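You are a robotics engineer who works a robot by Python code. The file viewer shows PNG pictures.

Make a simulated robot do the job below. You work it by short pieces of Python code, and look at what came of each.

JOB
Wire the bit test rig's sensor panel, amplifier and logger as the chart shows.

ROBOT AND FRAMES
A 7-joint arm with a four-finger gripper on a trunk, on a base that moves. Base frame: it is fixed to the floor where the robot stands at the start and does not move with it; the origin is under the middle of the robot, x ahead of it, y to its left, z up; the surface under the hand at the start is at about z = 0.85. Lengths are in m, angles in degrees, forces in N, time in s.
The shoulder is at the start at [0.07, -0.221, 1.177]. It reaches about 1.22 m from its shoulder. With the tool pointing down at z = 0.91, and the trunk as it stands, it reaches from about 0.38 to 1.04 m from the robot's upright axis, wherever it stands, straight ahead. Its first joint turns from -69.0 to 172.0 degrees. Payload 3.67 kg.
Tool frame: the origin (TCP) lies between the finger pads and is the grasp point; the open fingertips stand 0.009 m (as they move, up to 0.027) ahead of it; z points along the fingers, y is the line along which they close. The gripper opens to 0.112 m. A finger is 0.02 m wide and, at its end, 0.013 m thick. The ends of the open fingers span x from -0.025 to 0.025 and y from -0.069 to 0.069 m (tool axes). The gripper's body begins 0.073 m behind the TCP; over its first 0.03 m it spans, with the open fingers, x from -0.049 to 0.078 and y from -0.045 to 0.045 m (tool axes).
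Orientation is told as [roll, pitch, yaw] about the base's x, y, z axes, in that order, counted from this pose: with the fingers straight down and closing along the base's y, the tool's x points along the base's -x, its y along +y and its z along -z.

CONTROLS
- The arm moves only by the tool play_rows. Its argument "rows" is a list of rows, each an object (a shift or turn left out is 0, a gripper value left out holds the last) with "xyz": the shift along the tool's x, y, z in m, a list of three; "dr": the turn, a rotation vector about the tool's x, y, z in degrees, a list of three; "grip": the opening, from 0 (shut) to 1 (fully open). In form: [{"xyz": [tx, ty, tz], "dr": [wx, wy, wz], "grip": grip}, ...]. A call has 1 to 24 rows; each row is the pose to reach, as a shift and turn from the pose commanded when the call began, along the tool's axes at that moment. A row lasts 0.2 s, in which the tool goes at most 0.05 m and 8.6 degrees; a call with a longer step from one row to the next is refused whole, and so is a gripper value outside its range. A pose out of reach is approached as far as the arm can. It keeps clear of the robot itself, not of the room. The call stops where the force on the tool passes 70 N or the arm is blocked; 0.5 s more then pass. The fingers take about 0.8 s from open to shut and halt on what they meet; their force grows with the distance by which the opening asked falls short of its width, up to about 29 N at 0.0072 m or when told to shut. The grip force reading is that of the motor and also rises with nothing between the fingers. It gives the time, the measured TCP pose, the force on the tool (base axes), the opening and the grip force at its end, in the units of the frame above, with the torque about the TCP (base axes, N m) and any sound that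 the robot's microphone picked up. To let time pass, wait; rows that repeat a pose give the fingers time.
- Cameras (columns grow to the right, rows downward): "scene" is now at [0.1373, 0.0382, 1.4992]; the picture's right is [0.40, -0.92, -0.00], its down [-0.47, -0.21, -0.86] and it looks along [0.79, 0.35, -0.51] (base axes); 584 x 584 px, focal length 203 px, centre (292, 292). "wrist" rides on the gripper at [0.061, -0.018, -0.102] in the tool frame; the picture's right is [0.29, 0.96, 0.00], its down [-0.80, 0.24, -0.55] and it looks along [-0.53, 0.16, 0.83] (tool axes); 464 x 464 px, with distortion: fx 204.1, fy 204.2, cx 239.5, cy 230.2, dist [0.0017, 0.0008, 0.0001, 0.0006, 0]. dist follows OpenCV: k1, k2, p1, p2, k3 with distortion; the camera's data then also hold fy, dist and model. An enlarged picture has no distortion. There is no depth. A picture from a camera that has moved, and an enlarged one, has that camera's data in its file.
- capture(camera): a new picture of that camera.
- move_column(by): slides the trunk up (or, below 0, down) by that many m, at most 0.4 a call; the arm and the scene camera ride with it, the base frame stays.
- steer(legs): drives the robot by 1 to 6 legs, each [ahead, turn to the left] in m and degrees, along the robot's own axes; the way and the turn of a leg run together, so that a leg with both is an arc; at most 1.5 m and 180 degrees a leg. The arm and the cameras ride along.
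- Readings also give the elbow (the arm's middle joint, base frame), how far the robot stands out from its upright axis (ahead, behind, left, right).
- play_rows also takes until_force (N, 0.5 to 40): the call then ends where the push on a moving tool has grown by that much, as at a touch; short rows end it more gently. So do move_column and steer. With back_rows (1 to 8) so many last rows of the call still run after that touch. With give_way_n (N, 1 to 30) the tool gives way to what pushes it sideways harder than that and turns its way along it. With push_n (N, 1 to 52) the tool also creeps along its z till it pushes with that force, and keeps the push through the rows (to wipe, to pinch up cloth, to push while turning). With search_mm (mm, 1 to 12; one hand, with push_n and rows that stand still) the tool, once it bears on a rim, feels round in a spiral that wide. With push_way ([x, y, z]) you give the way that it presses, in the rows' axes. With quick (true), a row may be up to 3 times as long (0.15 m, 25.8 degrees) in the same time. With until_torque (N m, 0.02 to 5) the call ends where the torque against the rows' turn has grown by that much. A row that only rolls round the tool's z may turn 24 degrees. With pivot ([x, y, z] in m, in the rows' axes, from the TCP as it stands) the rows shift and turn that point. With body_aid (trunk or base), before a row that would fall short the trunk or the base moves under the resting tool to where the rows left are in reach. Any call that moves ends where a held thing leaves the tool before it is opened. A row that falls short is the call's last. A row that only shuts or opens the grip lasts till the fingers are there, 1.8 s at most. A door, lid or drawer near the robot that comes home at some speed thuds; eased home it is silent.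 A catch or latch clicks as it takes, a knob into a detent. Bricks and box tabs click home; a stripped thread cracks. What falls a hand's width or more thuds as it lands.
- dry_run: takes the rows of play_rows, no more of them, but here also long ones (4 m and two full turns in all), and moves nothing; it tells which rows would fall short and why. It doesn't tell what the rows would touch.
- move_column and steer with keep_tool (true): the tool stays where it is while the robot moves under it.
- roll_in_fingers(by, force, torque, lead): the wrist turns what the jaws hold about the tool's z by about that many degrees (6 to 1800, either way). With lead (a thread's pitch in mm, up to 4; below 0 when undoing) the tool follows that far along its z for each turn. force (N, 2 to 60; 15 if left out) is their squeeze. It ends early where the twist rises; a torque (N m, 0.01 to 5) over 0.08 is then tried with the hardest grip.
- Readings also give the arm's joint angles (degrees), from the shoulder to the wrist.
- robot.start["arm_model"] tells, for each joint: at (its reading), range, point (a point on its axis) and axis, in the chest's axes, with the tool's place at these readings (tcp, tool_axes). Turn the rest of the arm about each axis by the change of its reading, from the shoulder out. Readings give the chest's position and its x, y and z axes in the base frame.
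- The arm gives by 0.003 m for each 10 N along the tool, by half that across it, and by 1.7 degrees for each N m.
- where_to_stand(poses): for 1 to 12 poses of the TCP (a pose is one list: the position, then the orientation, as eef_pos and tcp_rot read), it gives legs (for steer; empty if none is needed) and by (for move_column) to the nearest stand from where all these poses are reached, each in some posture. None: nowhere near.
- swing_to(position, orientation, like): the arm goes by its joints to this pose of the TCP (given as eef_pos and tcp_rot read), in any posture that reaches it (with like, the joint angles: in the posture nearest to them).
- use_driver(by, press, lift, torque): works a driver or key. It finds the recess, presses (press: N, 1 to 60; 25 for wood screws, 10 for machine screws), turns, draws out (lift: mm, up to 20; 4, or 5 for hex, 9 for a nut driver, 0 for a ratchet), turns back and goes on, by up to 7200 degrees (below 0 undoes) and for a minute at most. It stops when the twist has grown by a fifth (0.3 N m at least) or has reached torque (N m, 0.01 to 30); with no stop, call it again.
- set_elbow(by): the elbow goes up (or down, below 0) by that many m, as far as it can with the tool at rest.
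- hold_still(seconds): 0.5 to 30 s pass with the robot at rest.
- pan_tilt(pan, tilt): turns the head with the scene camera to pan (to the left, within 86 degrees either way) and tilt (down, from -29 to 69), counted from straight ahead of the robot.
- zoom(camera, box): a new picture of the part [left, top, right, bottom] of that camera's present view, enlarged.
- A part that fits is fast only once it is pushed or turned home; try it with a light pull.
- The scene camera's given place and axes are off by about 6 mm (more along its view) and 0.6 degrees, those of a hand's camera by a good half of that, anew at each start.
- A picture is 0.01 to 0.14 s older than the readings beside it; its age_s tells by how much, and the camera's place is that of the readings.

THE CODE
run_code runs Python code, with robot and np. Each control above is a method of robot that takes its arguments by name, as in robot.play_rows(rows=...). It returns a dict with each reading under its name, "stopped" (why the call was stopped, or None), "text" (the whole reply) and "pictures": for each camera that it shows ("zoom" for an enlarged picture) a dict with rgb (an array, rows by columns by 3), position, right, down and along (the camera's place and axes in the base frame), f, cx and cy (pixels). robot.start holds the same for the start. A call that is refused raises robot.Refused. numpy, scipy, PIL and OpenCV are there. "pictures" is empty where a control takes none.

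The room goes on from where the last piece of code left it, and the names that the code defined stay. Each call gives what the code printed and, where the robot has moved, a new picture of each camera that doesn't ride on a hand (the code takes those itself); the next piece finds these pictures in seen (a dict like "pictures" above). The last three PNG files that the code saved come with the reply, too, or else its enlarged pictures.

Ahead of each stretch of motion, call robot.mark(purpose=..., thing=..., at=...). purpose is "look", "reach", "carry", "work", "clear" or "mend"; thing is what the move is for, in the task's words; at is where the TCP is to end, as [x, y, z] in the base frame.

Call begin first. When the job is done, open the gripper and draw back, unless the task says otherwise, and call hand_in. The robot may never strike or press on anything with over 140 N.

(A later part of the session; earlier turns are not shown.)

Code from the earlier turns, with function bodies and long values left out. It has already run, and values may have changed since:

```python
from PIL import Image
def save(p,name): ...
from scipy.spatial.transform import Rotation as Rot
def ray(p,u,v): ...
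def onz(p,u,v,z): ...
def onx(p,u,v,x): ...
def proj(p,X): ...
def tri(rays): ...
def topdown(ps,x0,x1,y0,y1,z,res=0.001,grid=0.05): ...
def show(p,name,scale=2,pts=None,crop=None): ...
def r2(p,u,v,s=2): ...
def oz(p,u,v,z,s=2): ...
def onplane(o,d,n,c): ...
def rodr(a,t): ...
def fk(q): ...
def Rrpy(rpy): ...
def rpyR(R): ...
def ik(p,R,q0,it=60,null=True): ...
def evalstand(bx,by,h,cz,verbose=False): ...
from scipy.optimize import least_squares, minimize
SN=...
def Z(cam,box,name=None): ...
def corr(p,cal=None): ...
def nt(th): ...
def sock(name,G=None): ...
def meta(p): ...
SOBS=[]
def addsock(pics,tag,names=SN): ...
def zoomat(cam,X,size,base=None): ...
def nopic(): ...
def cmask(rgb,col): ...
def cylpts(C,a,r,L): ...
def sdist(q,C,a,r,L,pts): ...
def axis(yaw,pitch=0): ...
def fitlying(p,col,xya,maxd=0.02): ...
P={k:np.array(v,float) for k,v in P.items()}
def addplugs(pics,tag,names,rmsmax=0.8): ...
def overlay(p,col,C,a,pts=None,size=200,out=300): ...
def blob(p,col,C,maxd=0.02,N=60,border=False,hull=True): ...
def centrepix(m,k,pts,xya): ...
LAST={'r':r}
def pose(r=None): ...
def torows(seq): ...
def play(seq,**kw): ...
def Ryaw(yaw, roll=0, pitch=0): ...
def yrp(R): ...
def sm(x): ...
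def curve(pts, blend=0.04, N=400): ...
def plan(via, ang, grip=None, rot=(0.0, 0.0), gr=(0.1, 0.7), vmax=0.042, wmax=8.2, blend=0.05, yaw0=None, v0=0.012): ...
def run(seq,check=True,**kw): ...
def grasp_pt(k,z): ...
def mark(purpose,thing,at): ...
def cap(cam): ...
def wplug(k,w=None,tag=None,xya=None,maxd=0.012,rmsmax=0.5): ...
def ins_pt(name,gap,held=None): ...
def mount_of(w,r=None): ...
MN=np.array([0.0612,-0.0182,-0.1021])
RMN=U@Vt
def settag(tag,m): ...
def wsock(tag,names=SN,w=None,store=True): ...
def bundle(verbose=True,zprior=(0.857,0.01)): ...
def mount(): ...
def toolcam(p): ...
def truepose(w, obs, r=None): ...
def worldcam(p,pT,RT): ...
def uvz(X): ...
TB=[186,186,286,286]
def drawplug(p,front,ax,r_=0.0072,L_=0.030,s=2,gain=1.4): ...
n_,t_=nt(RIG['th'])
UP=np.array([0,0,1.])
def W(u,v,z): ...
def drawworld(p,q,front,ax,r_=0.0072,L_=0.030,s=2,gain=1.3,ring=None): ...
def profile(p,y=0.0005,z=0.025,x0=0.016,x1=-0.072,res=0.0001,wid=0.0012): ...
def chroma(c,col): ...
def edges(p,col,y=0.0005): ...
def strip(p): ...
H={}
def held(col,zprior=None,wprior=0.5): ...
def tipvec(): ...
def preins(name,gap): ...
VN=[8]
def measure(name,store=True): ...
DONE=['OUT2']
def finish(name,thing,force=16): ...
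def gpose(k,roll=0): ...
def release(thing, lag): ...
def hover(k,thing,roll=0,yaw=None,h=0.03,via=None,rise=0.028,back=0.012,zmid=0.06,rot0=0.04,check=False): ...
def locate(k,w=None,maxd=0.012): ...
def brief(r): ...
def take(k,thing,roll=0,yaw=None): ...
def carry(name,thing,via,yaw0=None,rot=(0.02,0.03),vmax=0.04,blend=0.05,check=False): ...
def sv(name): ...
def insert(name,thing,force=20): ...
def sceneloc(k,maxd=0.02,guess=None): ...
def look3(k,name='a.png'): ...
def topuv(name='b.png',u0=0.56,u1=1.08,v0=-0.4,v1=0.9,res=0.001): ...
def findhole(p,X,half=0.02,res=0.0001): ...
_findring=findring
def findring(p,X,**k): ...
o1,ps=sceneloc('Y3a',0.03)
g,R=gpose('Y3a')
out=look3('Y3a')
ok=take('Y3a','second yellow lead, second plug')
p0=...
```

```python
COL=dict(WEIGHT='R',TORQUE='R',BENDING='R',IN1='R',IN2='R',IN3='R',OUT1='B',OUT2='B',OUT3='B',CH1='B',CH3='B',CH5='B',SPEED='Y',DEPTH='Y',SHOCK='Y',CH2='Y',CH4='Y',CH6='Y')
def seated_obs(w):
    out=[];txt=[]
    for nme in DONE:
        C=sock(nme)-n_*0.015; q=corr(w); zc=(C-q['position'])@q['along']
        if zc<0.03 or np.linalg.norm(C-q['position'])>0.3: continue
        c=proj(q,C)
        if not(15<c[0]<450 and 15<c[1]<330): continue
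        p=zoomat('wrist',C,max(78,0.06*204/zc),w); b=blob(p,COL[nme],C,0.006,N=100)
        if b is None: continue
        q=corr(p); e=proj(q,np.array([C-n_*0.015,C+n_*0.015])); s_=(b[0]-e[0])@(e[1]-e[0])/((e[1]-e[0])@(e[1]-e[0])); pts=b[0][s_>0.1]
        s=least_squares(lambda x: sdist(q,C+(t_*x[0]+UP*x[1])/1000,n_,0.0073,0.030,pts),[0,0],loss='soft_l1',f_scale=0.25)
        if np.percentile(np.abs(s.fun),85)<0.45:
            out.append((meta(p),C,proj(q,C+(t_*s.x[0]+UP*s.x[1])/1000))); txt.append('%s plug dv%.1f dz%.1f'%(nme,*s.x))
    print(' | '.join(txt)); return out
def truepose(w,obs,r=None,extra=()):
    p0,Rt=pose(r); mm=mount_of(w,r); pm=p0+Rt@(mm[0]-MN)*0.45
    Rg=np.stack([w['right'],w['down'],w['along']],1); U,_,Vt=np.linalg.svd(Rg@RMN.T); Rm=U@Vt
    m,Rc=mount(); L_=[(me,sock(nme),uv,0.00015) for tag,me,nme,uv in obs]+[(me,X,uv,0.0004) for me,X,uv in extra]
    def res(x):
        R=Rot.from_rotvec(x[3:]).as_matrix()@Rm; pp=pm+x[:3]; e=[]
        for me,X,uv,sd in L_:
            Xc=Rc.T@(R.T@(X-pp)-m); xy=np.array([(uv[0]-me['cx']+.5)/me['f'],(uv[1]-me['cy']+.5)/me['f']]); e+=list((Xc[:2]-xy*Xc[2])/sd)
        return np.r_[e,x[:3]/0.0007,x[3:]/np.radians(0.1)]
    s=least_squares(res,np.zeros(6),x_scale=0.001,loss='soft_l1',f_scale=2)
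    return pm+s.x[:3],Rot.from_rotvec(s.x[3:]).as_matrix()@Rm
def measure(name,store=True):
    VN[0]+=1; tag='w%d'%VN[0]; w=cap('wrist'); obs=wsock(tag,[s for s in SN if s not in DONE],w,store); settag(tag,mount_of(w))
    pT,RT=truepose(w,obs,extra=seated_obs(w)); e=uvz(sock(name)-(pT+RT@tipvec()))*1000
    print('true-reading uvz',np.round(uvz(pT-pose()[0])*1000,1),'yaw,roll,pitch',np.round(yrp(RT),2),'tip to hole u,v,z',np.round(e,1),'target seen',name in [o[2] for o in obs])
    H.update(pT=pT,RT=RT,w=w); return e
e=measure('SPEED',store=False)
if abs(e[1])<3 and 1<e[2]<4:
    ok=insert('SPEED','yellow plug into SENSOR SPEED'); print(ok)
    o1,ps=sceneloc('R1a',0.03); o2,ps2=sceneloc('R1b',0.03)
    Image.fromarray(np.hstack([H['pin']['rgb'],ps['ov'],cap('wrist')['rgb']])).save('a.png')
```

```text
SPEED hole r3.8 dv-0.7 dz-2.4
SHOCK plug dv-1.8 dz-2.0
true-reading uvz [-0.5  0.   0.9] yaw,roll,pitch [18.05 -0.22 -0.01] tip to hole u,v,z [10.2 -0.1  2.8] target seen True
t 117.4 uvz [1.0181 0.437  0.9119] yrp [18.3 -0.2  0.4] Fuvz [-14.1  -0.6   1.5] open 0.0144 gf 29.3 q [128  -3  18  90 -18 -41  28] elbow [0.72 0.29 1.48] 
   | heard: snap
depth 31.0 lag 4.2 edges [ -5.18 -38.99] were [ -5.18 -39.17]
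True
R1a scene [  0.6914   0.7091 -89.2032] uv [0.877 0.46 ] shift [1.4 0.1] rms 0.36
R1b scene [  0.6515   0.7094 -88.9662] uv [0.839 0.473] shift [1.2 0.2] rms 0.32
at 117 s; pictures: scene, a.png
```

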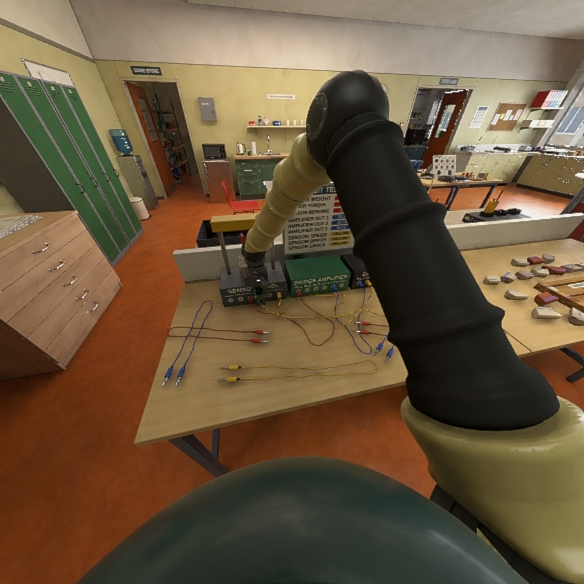

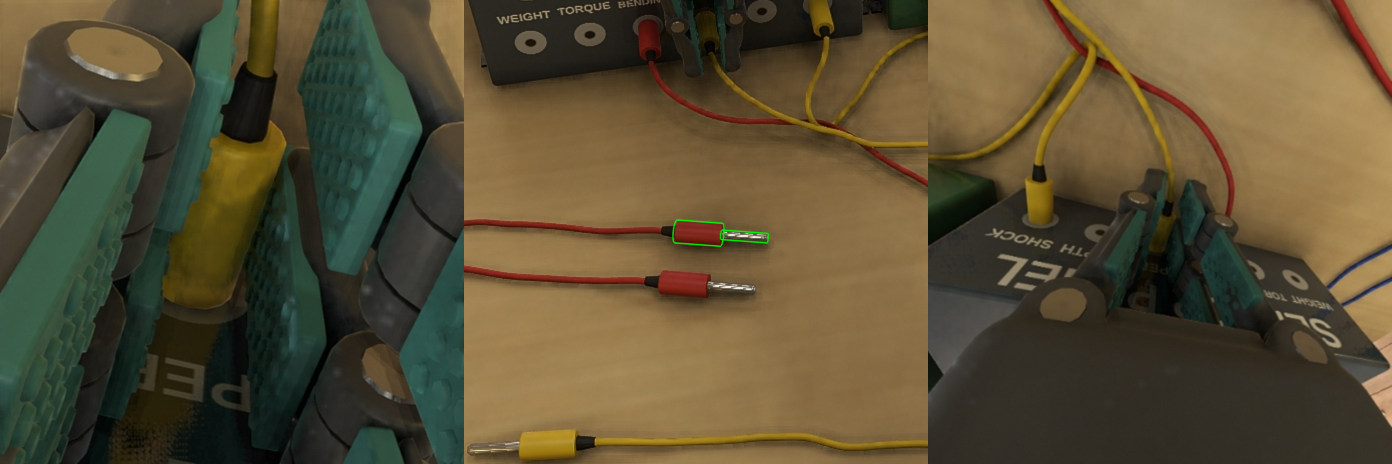

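```python
P['R1a']=o1; P['R1b']=o2
pl=zoomat('scene',W(0.9,0.68,0.855),98); show(pl,'b.png',1.5)
release('yellow plug in SENSOR SPEED',min(H['lag'],0.005))
p0,Rt=pose(); g,R=gpose('R1a')
r=hover('R1a','second red lead, first plug',via=[p0+UP*0.04-n_*0.02,g+UP*0.065+n_*0.03],check=True)
out=look3('R1a')
```

```text
t 118.4 uvz [1.0183 0.4377 0.9123] yrp [18.2  0.   0. ] Fuvz [ 0.3 -0.3  0.9] open 0.0265 gf 0.1 q [129  -3  18  90 -18 -41  28] elbow [0.72 0.29 1.47] 
16 rows
dry: every row is in reach
t 122.1 uvz [0.8813 0.4746 0.9077] yrp [-89.3   0.3  -0.3] Fuvz [-0.3  0.2  0.1] open 0.0265 gf 0.1 q [140 -15  15 110   2 -28 128] elbow [0.64 0.39 1.53] 
R1a [  0.6908   0.7096 -89.4321] shift mm [-0.6  0.5] dyaw -0.2 median res 0.06
at 122 s; pictures: scene, b.png, a.png
```

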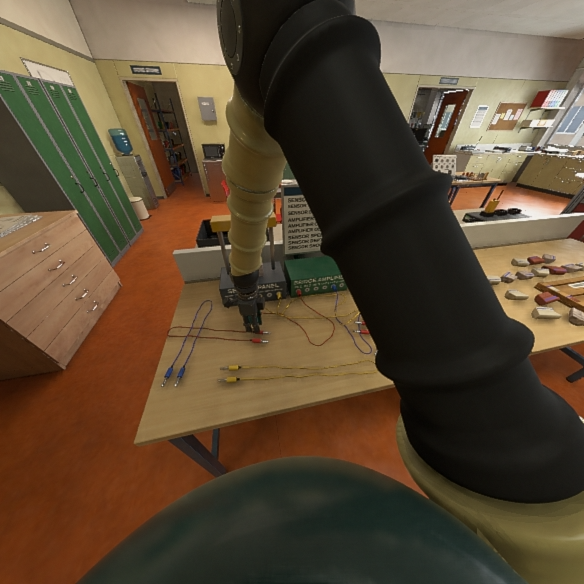

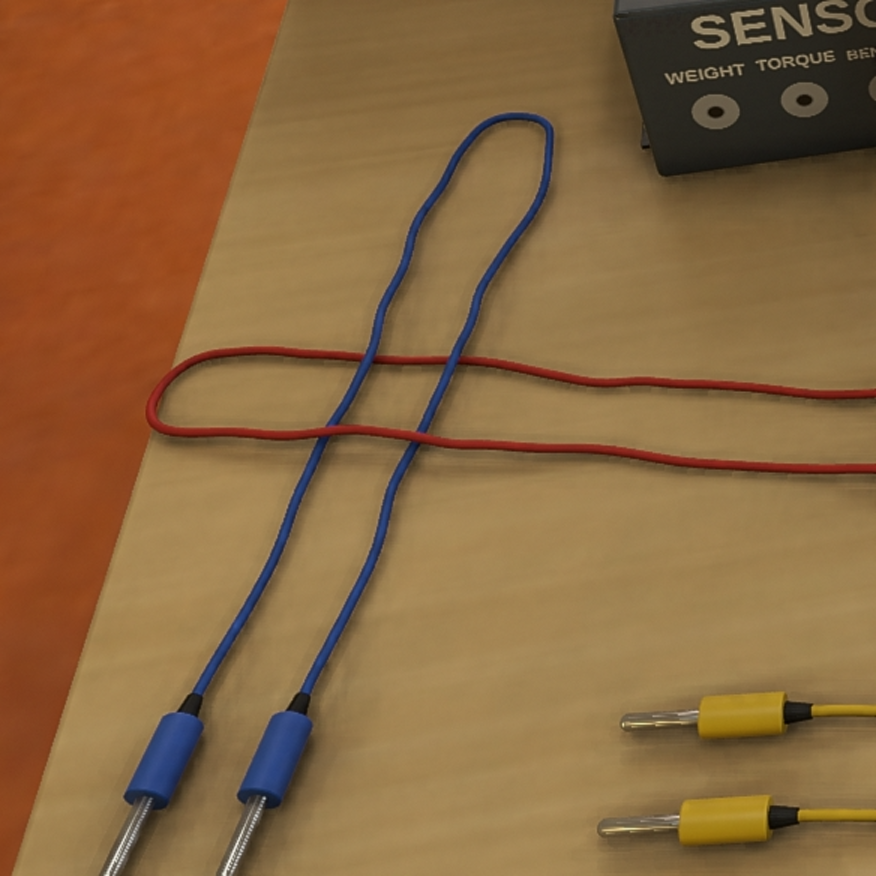

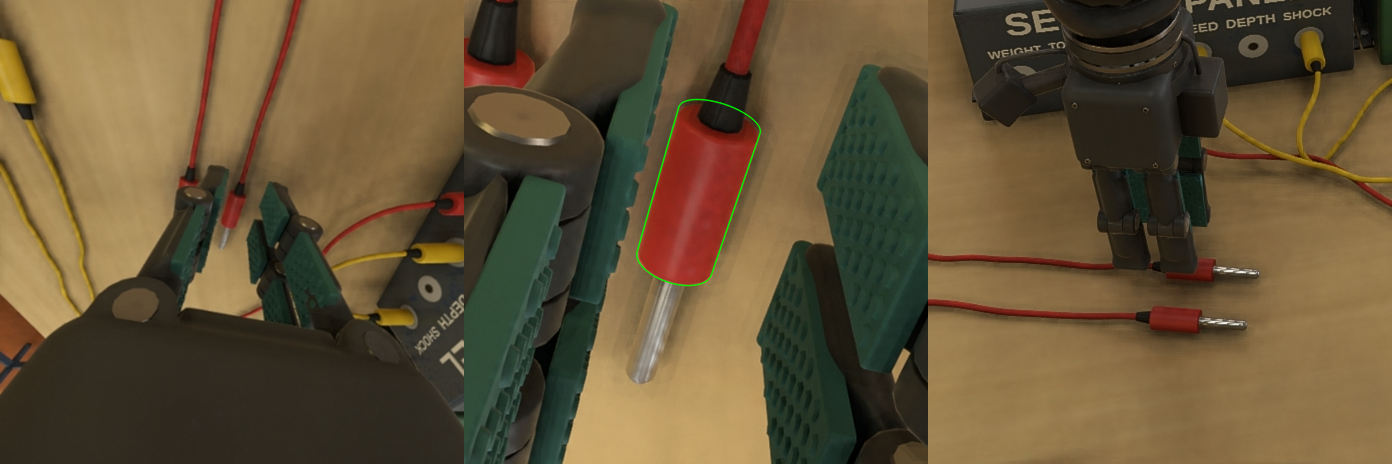

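```python
P['R1a']=out; XF=-0.0315
ok=take('R1a','second red lead, first plug'); print(ok)
if ok:
    p0,Rt=pose(); v=sv('WEIGHT')
    e=carry('WEIGHT','red lead to SENSOR WEIGHT',[p0+UP*0.045,W(0.925,v,0.918)],rot=(0.02,0.025),vmax=0.035,blend=0.04)
```

```text
t 123.0 uvz [0.883  0.4774 0.8795] yrp [-89.2  -0.4   0.1] Fuvz [ 0.2 -0.9 -0.1] open 0.0265 gf 0.1 q [137 -15  14 109   2 -26 127] elbow [0.65 0.39 1.52] 
before closing [ -7.07 -41.21]
plug off along its axis
False
at 123 s; pictures: scene, 488_zoom.png
```

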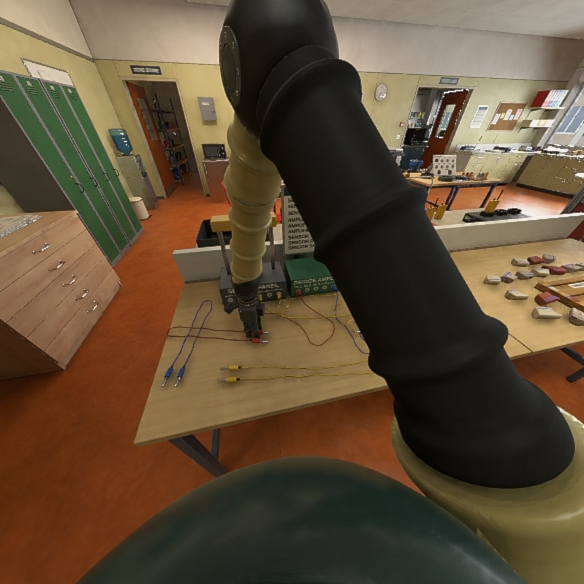

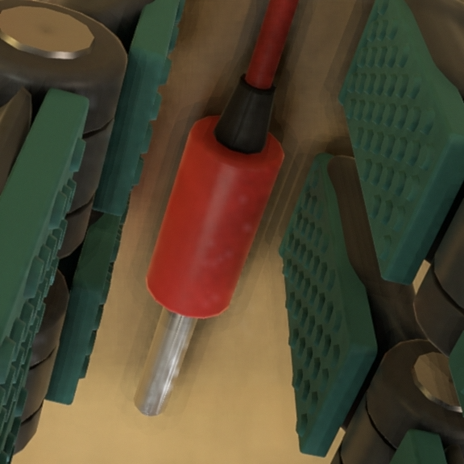

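```python
def close(k,dx=0.0,roll=0):
    z1=LAST['r']['eef_pos'][2]
    rows=[{'grip':0.0}] if abs(dx)<0.001 else [{'xyz':[float(dx),0,0]},{'xyz':[float(dx),0,0],'grip':0.0}]
    r=robot.play_rows(rows=rows); LAST['r']=r; brief(r)
    H['p0']=held(k[0],((z1+r['eef_pos'][2])/2-0.8550)/np.cos(np.radians(roll)))
    return 0.012<r['opening']<0.0165
def take(k,thing,roll=0):
    g,R=gpose(k,roll); up=-R[:,2]; mark('reach',thing,g); p0,Rt=pose(); a0=yrp(Rt)[0]
    yw=P[k][2]+360*round((a0-P[k][2])/360)
    r=play(plan([g+up*0.014,g],[yw,roll],rot=(0,0.012),vmax=0.02,v0=0.006))
    if r['stopped'] or np.linalg.norm(r['ft_force'])>4: print('CONTACT on the way down'); return False
    p=Z('wrist',TB); e=np.array(edges(p,k[0]))*1000; print('before closing',np.round(e,2))
    if not -43<e[1]<-33 or not 32.5<e[0]-e[1]<35.5: print('plug off along its axis'); H['p']=p; return False
    return close(k,0.0 if -41<e[1]<-35.5 else (e[1]+38.3)/1000,roll)
XF=-0.0305
ok=close('R1a',-0.002); print(ok)
if ok:
    p0,Rt=pose(); v=sv('WEIGHT')
    e=carry('WEIGHT','red lead to SENSOR WEIGHT',[p0+UP*0.045,W(0.925,v,0.918)],rot=(0.02,0.025),vmax=0.035,blend=0.04)
```

```text
t 123.7 uvz [0.8807 0.4766 0.8802] yrp [-89.5  -0.2   0.2] Fuvz [-0.5 -0.   0.5] open 0.015 gf 29.0 q [137 -15  14 109   2 -26 127] elbow [0.65 0.39 1.52] 
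held: edges [ -5.16 -39.37] z picture 23.2 prior 24.9 -> z 24.0 front -33.1
True
16 rows
t 127.4 uvz [0.9795 0.5624 0.9124] yrp [18.1  0.1  0. ] Fuvz [-1.5 -0.1 -0.4] open 0.015 gf 29.3 q [125  -2  33  90 -37 -46  51] elbow [0.73 0.29 1.44] 
held: edges [ -5.09 -39.29] z picture 23.3 prior 24.9 -> z 24.1 front -33.0
WEIGHT hole r3.8 dv0.1 dz-2.3

true-reading uvz [-1.7  0.2  0.4] yaw,roll,pitch [17.99  0.21 -0.14] tip to hole u,v,z [ 8.7  0.8 -0.4] target seen True
at 127 s; pictures: scene, a.png
```

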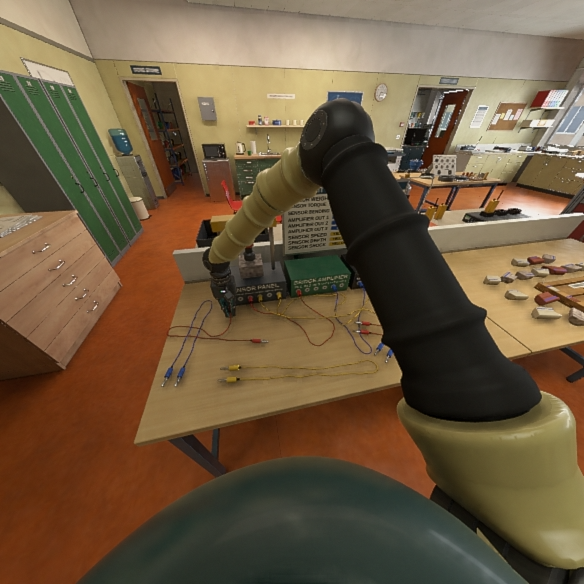

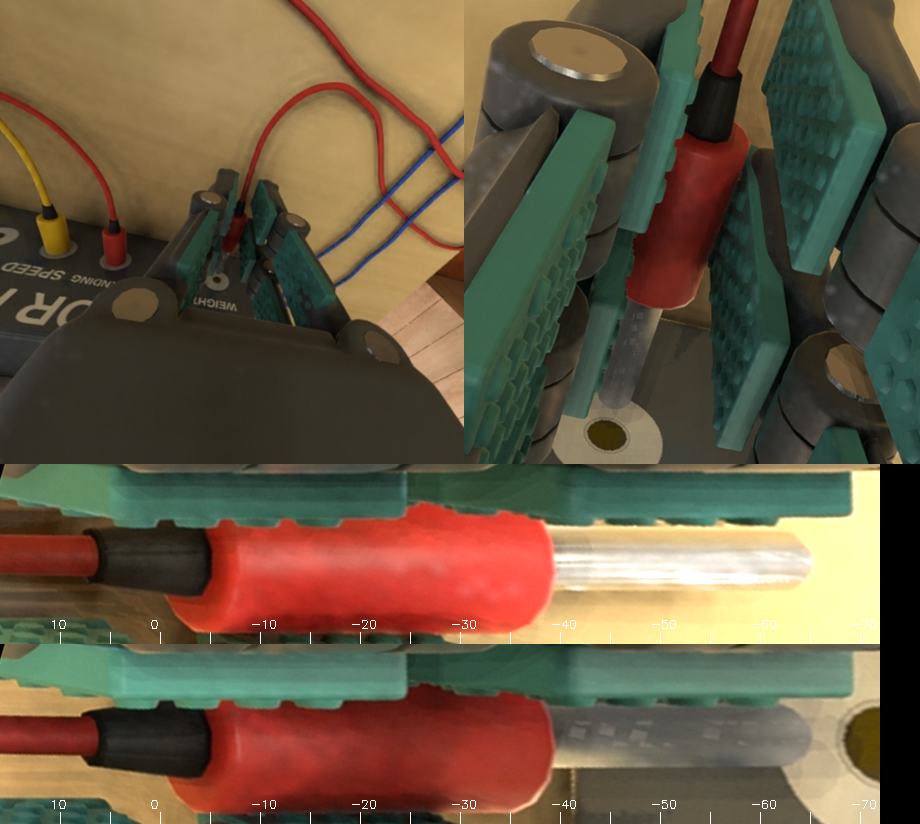

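```python
_held=held
def held(col,zprior=None,wprior=0.3): return _held(col,zprior,wprior)
held('R'); e=measure('WEIGHT',store=False)
ok=insert('WEIGHT','red plug into SENSOR WEIGHT'); print(ok)
o2,ps=sceneloc('R1b',0.03)
Image.fromarray(np.hstack([H['pin']['rgb'],ps['ov'],cap('wrist')['rgb']])).save('a.png')
```

```text
held: edges [ -5.09 -39.29] z picture 23.3 prior 24.9 -> z 23.7 front -32.8
WEIGHT hole r3.8 dv0.1 dz-2.3

true-reading uvz [-1.7  0.2  0.4] yaw,roll,pitch [17.99  0.21 -0.14] tip to hole u,v,z [ 8.9  0.8 -0.7] target seen True
t 130.1 uvz [1.0176 0.5651 0.9138] yrp [18.2 -0.2  0.6] Fuvz [-14.1   2.8   2.5] open 0.015 gf 28.3 q [121  -2  34  82 -36 -50  48] elbow [0.75 0.29 1.42] 
   | heard: snap
depth 29.1 lag 6.1 edges [ -5.07 -39.18] were [ -5.09 -39.29]
True
R1b scene [  0.6516   0.7095 -89.7375] uv [0.839 0.473] shift [0.1 0.1] rms 0.33
at 130 s; pictures: scene, a.png
```

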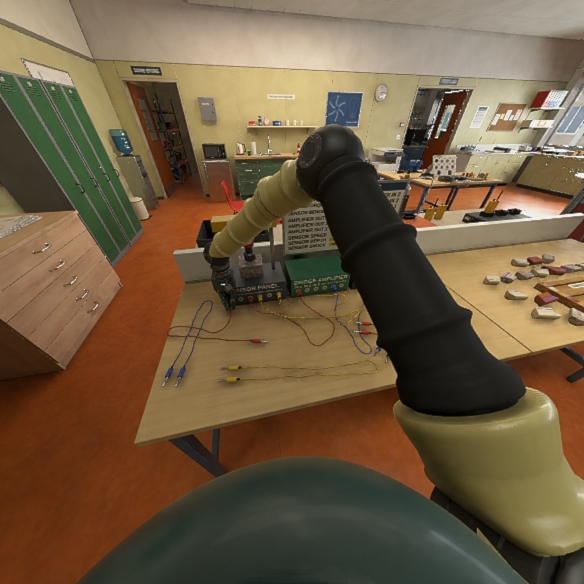

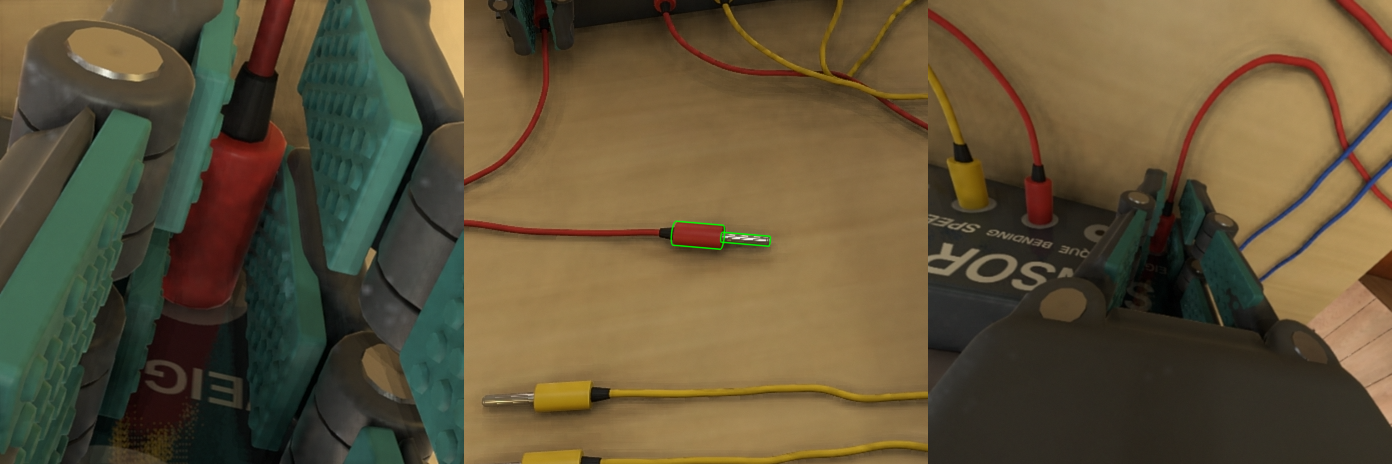

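```python
P['R1b']=o2
release('red plug in SENSOR WEIGHT',min(H['lag'],0.005))
p0,Rt=pose(); g,R=gpose('R1b')
r=hover('R1b','second red lead, second plug',via=[p0+UP*0.04-n_*0.02,g+UP*0.065+n_*0.03+t_*0.015],check=True)
out=look3('R1b')
```

```text
t 130.8 uvz [1.0186 0.5616 0.911 ] yrp [18.3 -0.2  0.2] Fuvz [-0.2 -0.3  0. ] open 0.0276 gf 0.1 q [122  -2  34  83 -37 -50  48] elbow [0.75 0.29 1.42] 
16 rows
dry: every row is in reach
t 134.4 uvz [0.8419 0.4901 0.9085] yrp [-89.9   0.2   0.1] Fuvz [ 0.4 -0.2  0.2] open 0.0276 gf 0.2 q [142 -15  18 114   0 -25 132] elbow [0.62 0.39 1.55] 
R1b [  0.6508   0.7094 -89.0142] shift mm [-0.8 -0.2] dyaw 0.7 median res 0.04
at 134 s; pictures: scene, a.png
```

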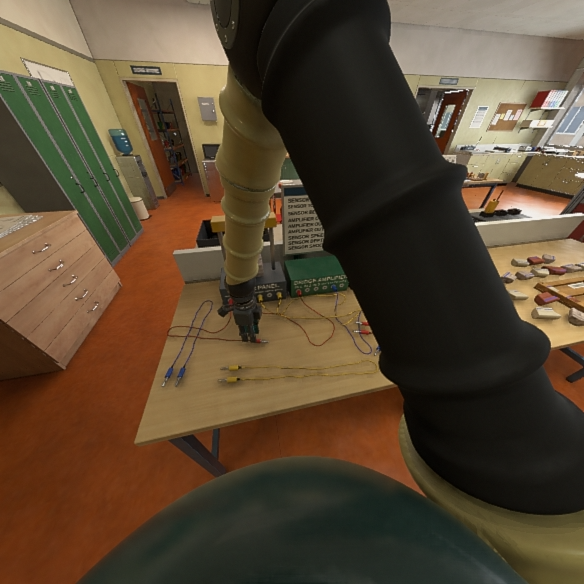

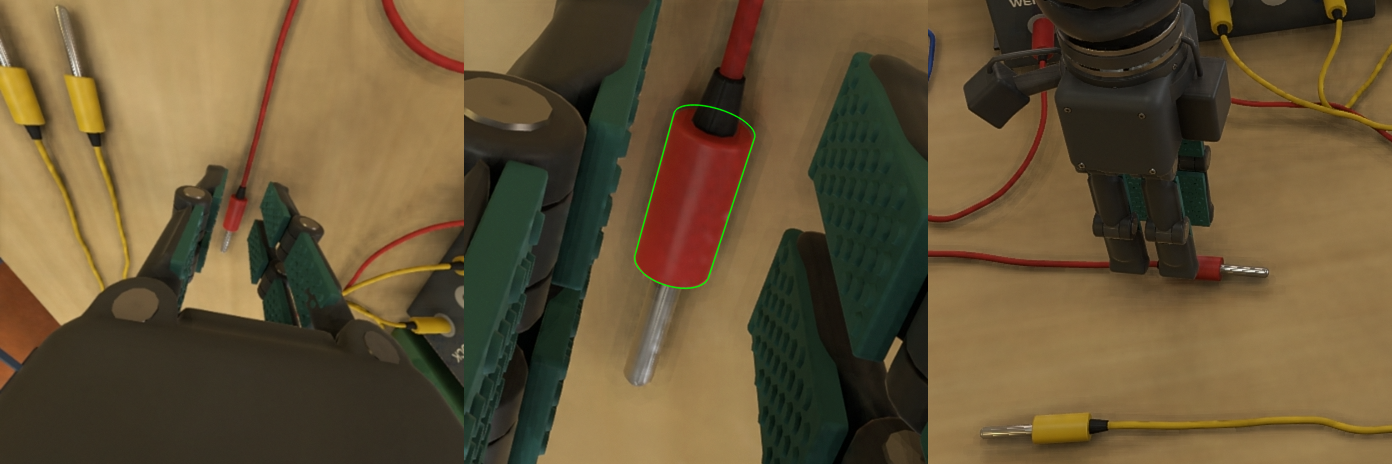

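```python
P['R1b']=out
ok=take('R1b','second red lead, second plug'); print(ok)
if ok:
    p0,Rt=pose(); v=sv('IN2')
    e=carry('IN2','red lead to AMPLIFIER IN 2',[p0+UP*0.06-t_*0.01,W(0.945,v+0.03,0.955),W(0.957,v,0.917)],rot=(0.025,0.04),vmax=0.035,blend=0.04)
    topuv(v0=-0.5,v1=0.85)
```

```text
t 135.5 uvz [0.8436 0.487  0.8777] yrp [-89.1  -0.4   0.1] Fuvz [-0.5 -0.   0.1] open 0.0276 gf 0.1 q [138 -15  17 113   0 -23 131] elbow [0.65 0.4  1.53] 
before closing [ -4.57 -38.93]
t 136.0 uvz [0.8436 0.4865 0.8792] yrp [-89.1  -0.4   0.1] Fuvz [-0.7  0.5  0.2] open 0.0145 gf 28.6 q [138 -15  17 113   0 -23 131] elbow [0.65 0.39 1.53] 
held: edges [ -3.92 -37.97] z picture 23.7 prior 23.4 -> z 23.7 front -31.4
True
17 rows
t 140.0 uvz [0.9786 0.2219 0.9121] yrp [18.  -0.2 -0.1] Fuvz [ 0.  -0.2  0.2] open 0.0151 gf 28.6 q [131  25  21 102 -49 -44  36] elbow [0.68 0.04 1.46] 
held: edges [ -3.89 -37.99] z picture 23.6 prior 23.4 -> z 23.5 front -31.3
DEPTH ring r11.1 dv0.0 dz0.5 | IN2 hole r3.7 dv0.6 dz0.3 | OUT1 ring r11.1 dv0.8 dz0.8
OUT2 plug dv1.1 dz1.0 | SPEED plug dv0.3 dz0.5
true-reading uvz [-1.5  0.4  1.4] yaw,roll,pitch [18.   -0.14 -0.07] tip to hole u,v,z [11.  -0.9 -1.5] target seen True
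at 140 s; pictures: scene, a.png, b.png
```

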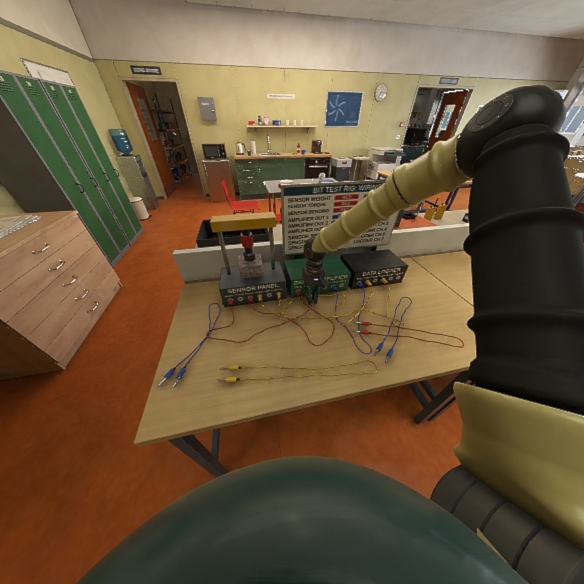

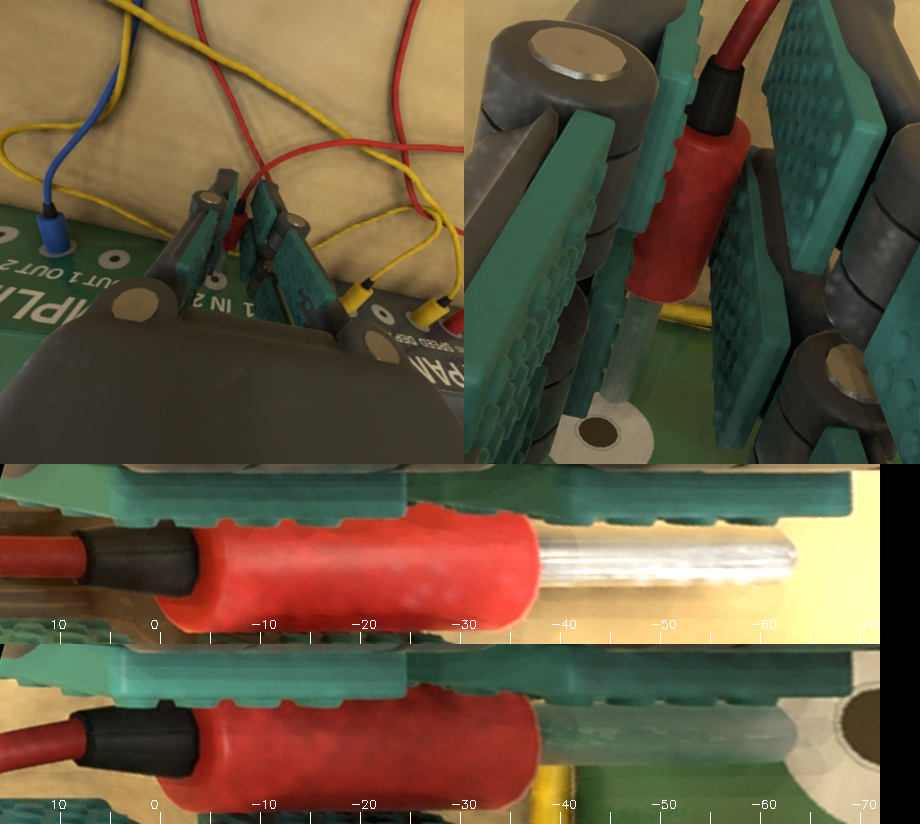

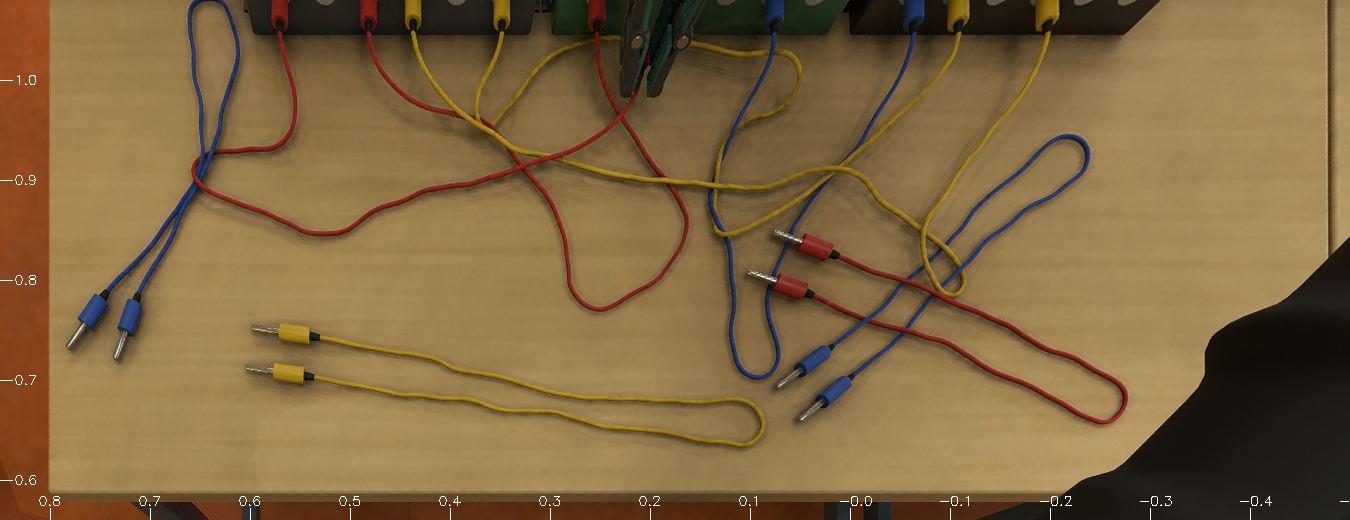

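```python
ok=insert('IN2','red plug into AMPLIFIER IN 2'); print(ok)
o1,ps=sceneloc('R2a',0.02); o2,ps2=sceneloc('R2b',0.02)
Image.fromarray(np.hstack([H['pin']['rgb'],ps['ov'],cap('wrist')['rgb']])).save('a.png')
pl=zoomat('scene',W(0.82,-0.04,0.855),98); show(pl,'b.png',2)
```

```text
t 143.3 uvz [1.0189 0.2223 0.9124] yrp [18.1  0.   0.3] Fuvz [-5.8  0.4  4. ] open 0.0145 gf 29.3 q [127  25  23  94 -48 -48  33] elbow [0.7  0.04 1.44] | STOP stopped in row 12: the force on the tool changed by as much 
   | heard: snap
depth 29.3 lag 0.0 edges [ -3.81 -37.81] were [ -3.89 -37.99]
True
R2a scene [ 0.7803  0.2907 88.3632] uv [0.832 0.035] shift [ 1.7 -0.5] rms 0.37
R2b scene [ 0.735   0.3029 89.4658] uv [0.793 0.061] shift [ 1.  -0.5] rms 0.34
at 143 s; pictures: scene, a.png, b.png
```

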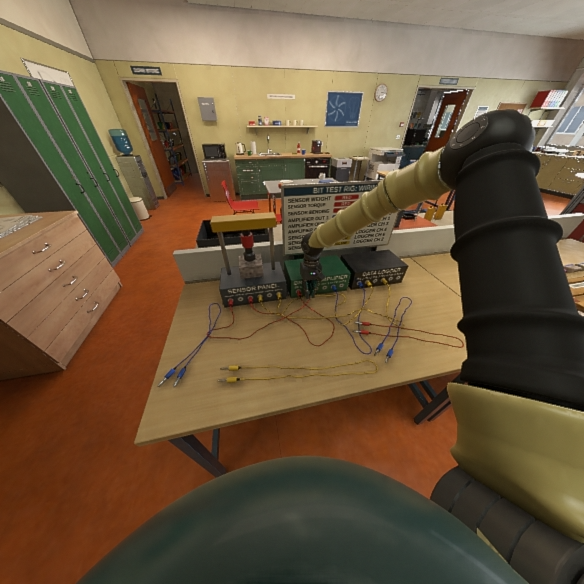

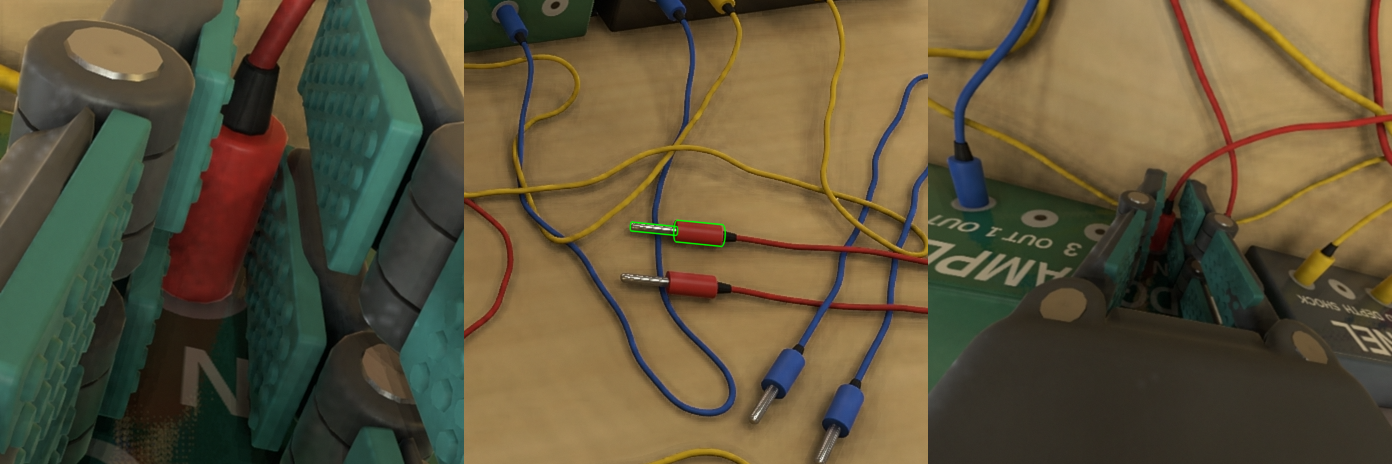

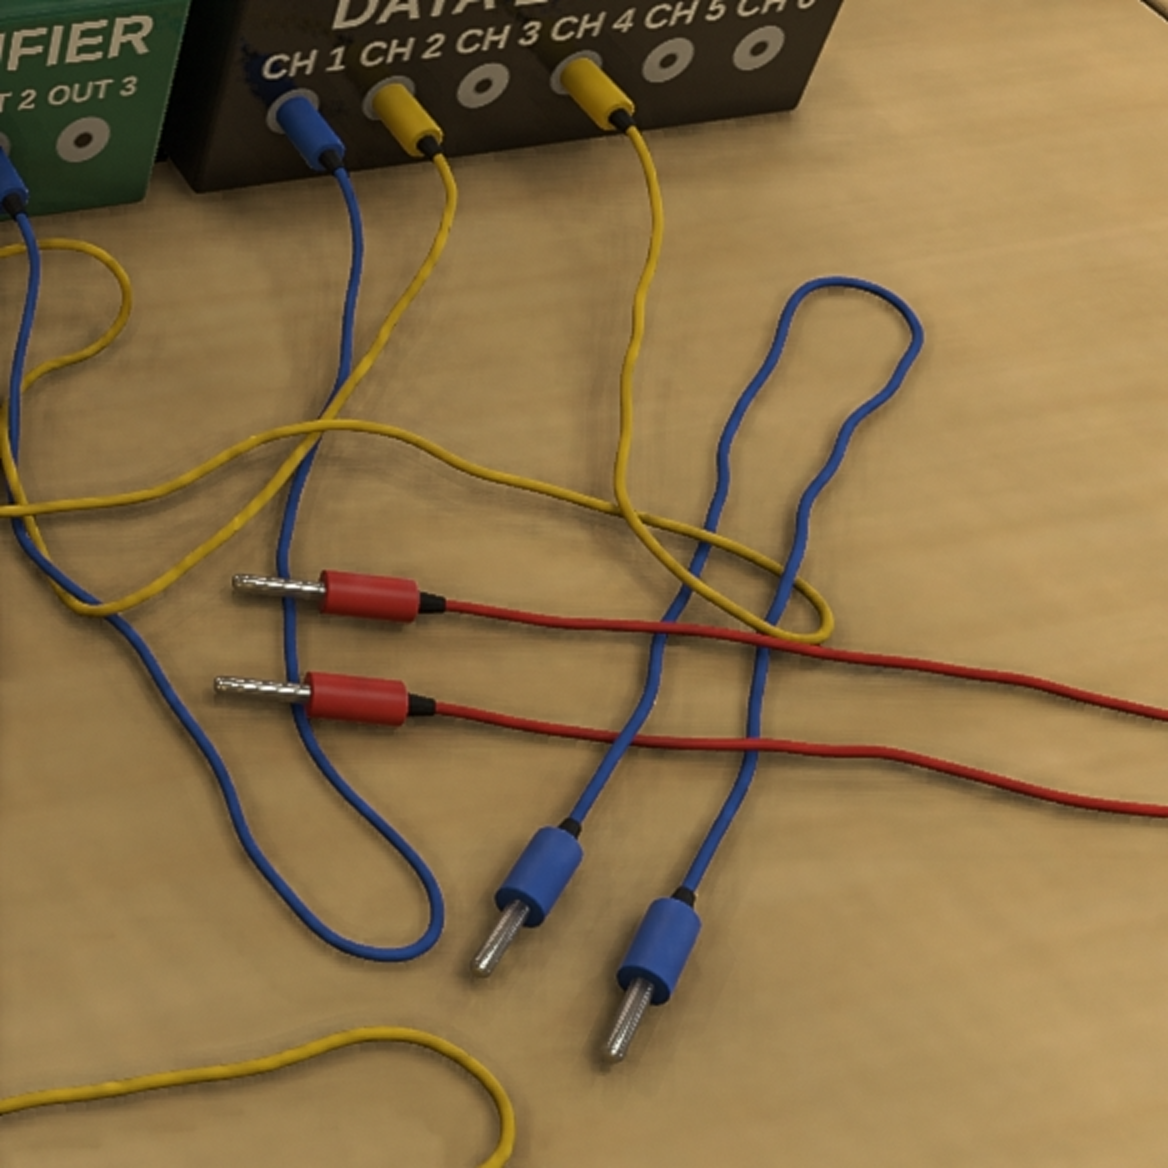

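```python
P['R2a']=o1; P['R2b']=o2
release('red plug in AMPLIFIER IN 2',0.0)
p0,Rt=pose(); g,R=gpose('R2a')
r=hover('R2a','third red lead, first plug',via=[p0+UP*0.042-n_*0.02,g+UP*0.068+n_*0.03+t_*0.03])
out=look3('R2a')
```

```text
t 144.8 uvz [1.0199 0.2215 0.9108] yrp [18.1  0.   0.3] Fuvz [0.4 0.4 0.1] open 0.0278 gf 0.0 q [127  25  23  94 -48 -48  33] elbow [0.7  0.04 1.44] 
13 rows
t 147.9 uvz [0.8282 0.0215 0.9084] yrp [88.3 -0.2 -0.2] Fuvz [ 0.1  0.6 -0.1] open 0.0278 gf 0.1 q [147  57  10 118 -75 -54 -34] elbow [ 0.49 -0.18  1.4 ] 
R2a [ 0.7809  0.2929 87.6317] shift mm [0.7 2.2] dyaw -0.7 median res 0.08
at 148 s; pictures: scene, a.png
```

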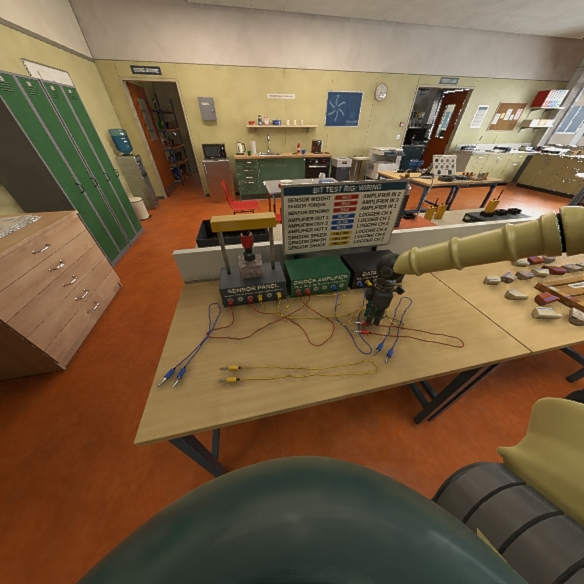

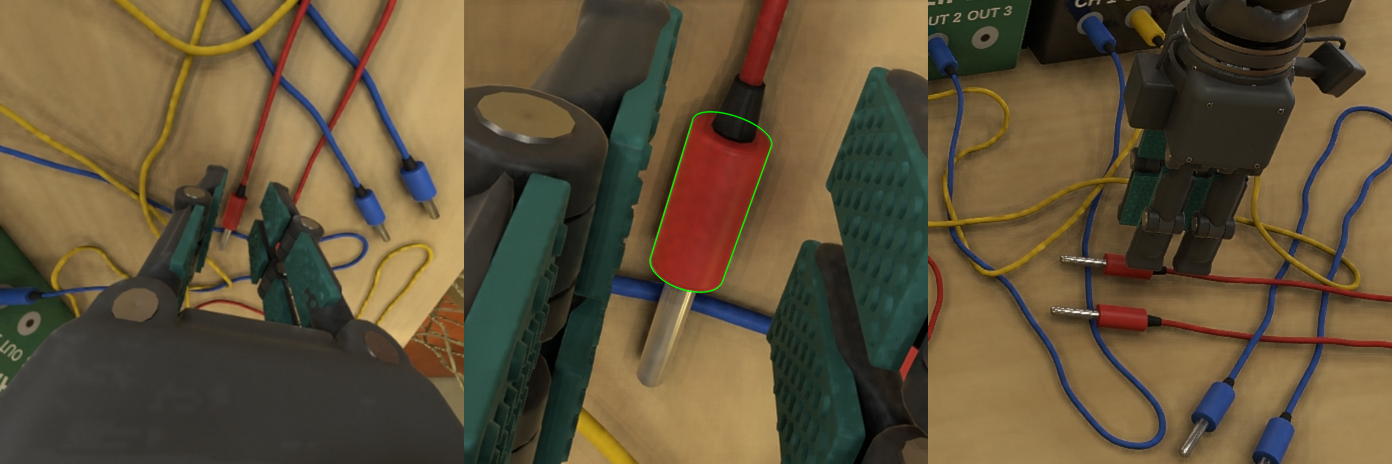

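```python
P['R2a']=out
ok=take('R2a','third red lead, first plug'); print(ok)
if ok:
    p0,Rt=pose(); v=sv('IN3')
    e=carry('IN3','red lead to AMPLIFIER IN 3',[p0+UP*0.06+n_*0.005,W(0.94,v-0.015,0.95),W(0.957,v,0.917)],rot=(0.025,0.04),vmax=0.035,blend=0.04)
```

```text
t 148.8 uvz [0.8274 0.0203 0.8785] yrp [87.7 -0.2 -0.1] Fuvz [-0.3  0.2  0.6] open 0.0278 gf 0.1 q [143  56  10 117 -77 -51 -32] elbow [ 0.5  -0.18  1.4 ] 
before closing [ -3.8  -37.77]
t 149.3 uvz [0.8276 0.0198 0.878 ] yrp [87.8 -0.1  0.3] Fuvz [-0.3 -0.3  0.4] open 0.0147 gf 28.9 q [143  56  10 117 -77 -51 -32] elbow [ 0.51 -0.18  1.4 ] 
held: edges [ -4.8  -39.09] z picture 23.0 prior 23.2 -> z 23.0 front -32.0
True
13 rows
t 152.4 uvz [0.9772 0.1794 0.913 ] yrp [17.9  0.1 -0.1] Fuvz [ 0.5 -0.1  0.1] open 0.0149 gf 28.8 q [131  30  21 101 -52 -46  35] elbow [0.67 0.   1.45] 
held: edges [ -4.79 -39.17] z picture 22.7 prior 23.2 -> z 22.8 front -31.9
DEPTH ring r11.2 dv0.7 dz-1.5 | IN3 hole r3.7 dv-0.6 dz-1.2 | OUT3 ring r11.2 dv-1.2 dz-0.6
OUT2 plug dv-1.0 dz-0.6 | SHOCK plug dv0.6 dz-1.5
true-reading uvz [-0.3 -0.1 -0.3] yaw,roll,pitch [17.84  0.1  -0.19] tip to hole u,v,z [10.6  0.1 -1.6] target seen True
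at 152 s; pictures: scene, a.png
```

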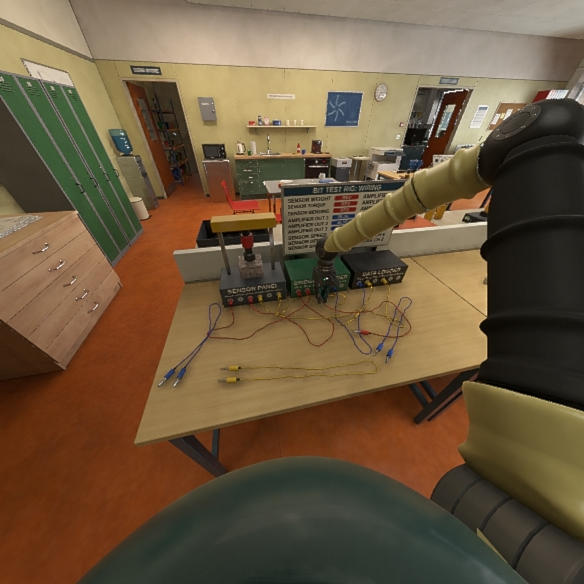

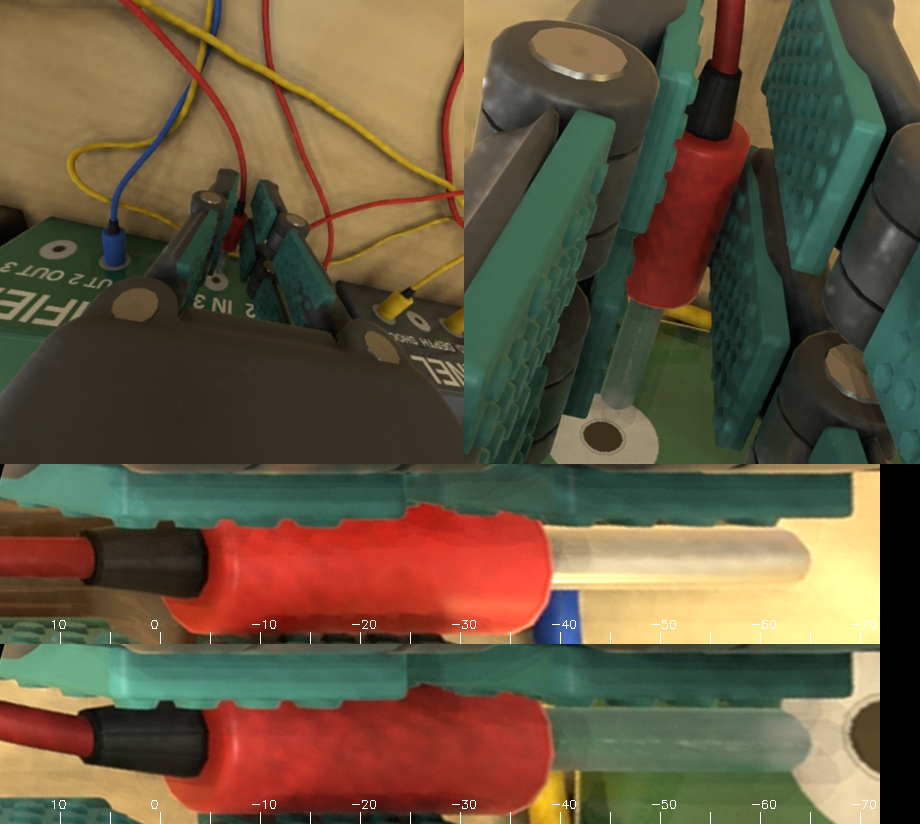

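```python
ok=insert('IN3','red plug into AMPLIFIER IN 3'); print(ok)
o2,ps=sceneloc('R2b',0.03)
Image.fromarray(np.hstack([H['pin']['rgb'],ps['ov'],cap('wrist')['rgb']])).save('a.png')
pl=zoomat('scene',W(0.82,-0.03,0.855),98); show(pl,'b.png',1.6)
```

```text
t 155.0 uvz [1.0195 0.1797 0.9103] yrp [17.9  0.1  0.5] Fuvz [-17.1  -0.1  -0.3] open 0.0149 gf 28.9 q [127  29  23  94 -49 -49  30] elbow [0.68 0.01 1.43] 
   | heard: snap
depth 31.6 lag 3.6 edges [ -4.77 -38.98] were [ -4.79 -39.17]
True
R2b scene [ 0.7345  0.3029 89.0144] uv [0.792 0.061] shift [-0.5  0. ] rms 0.35
at 155 s; pictures: scene, a.png, b.png
```

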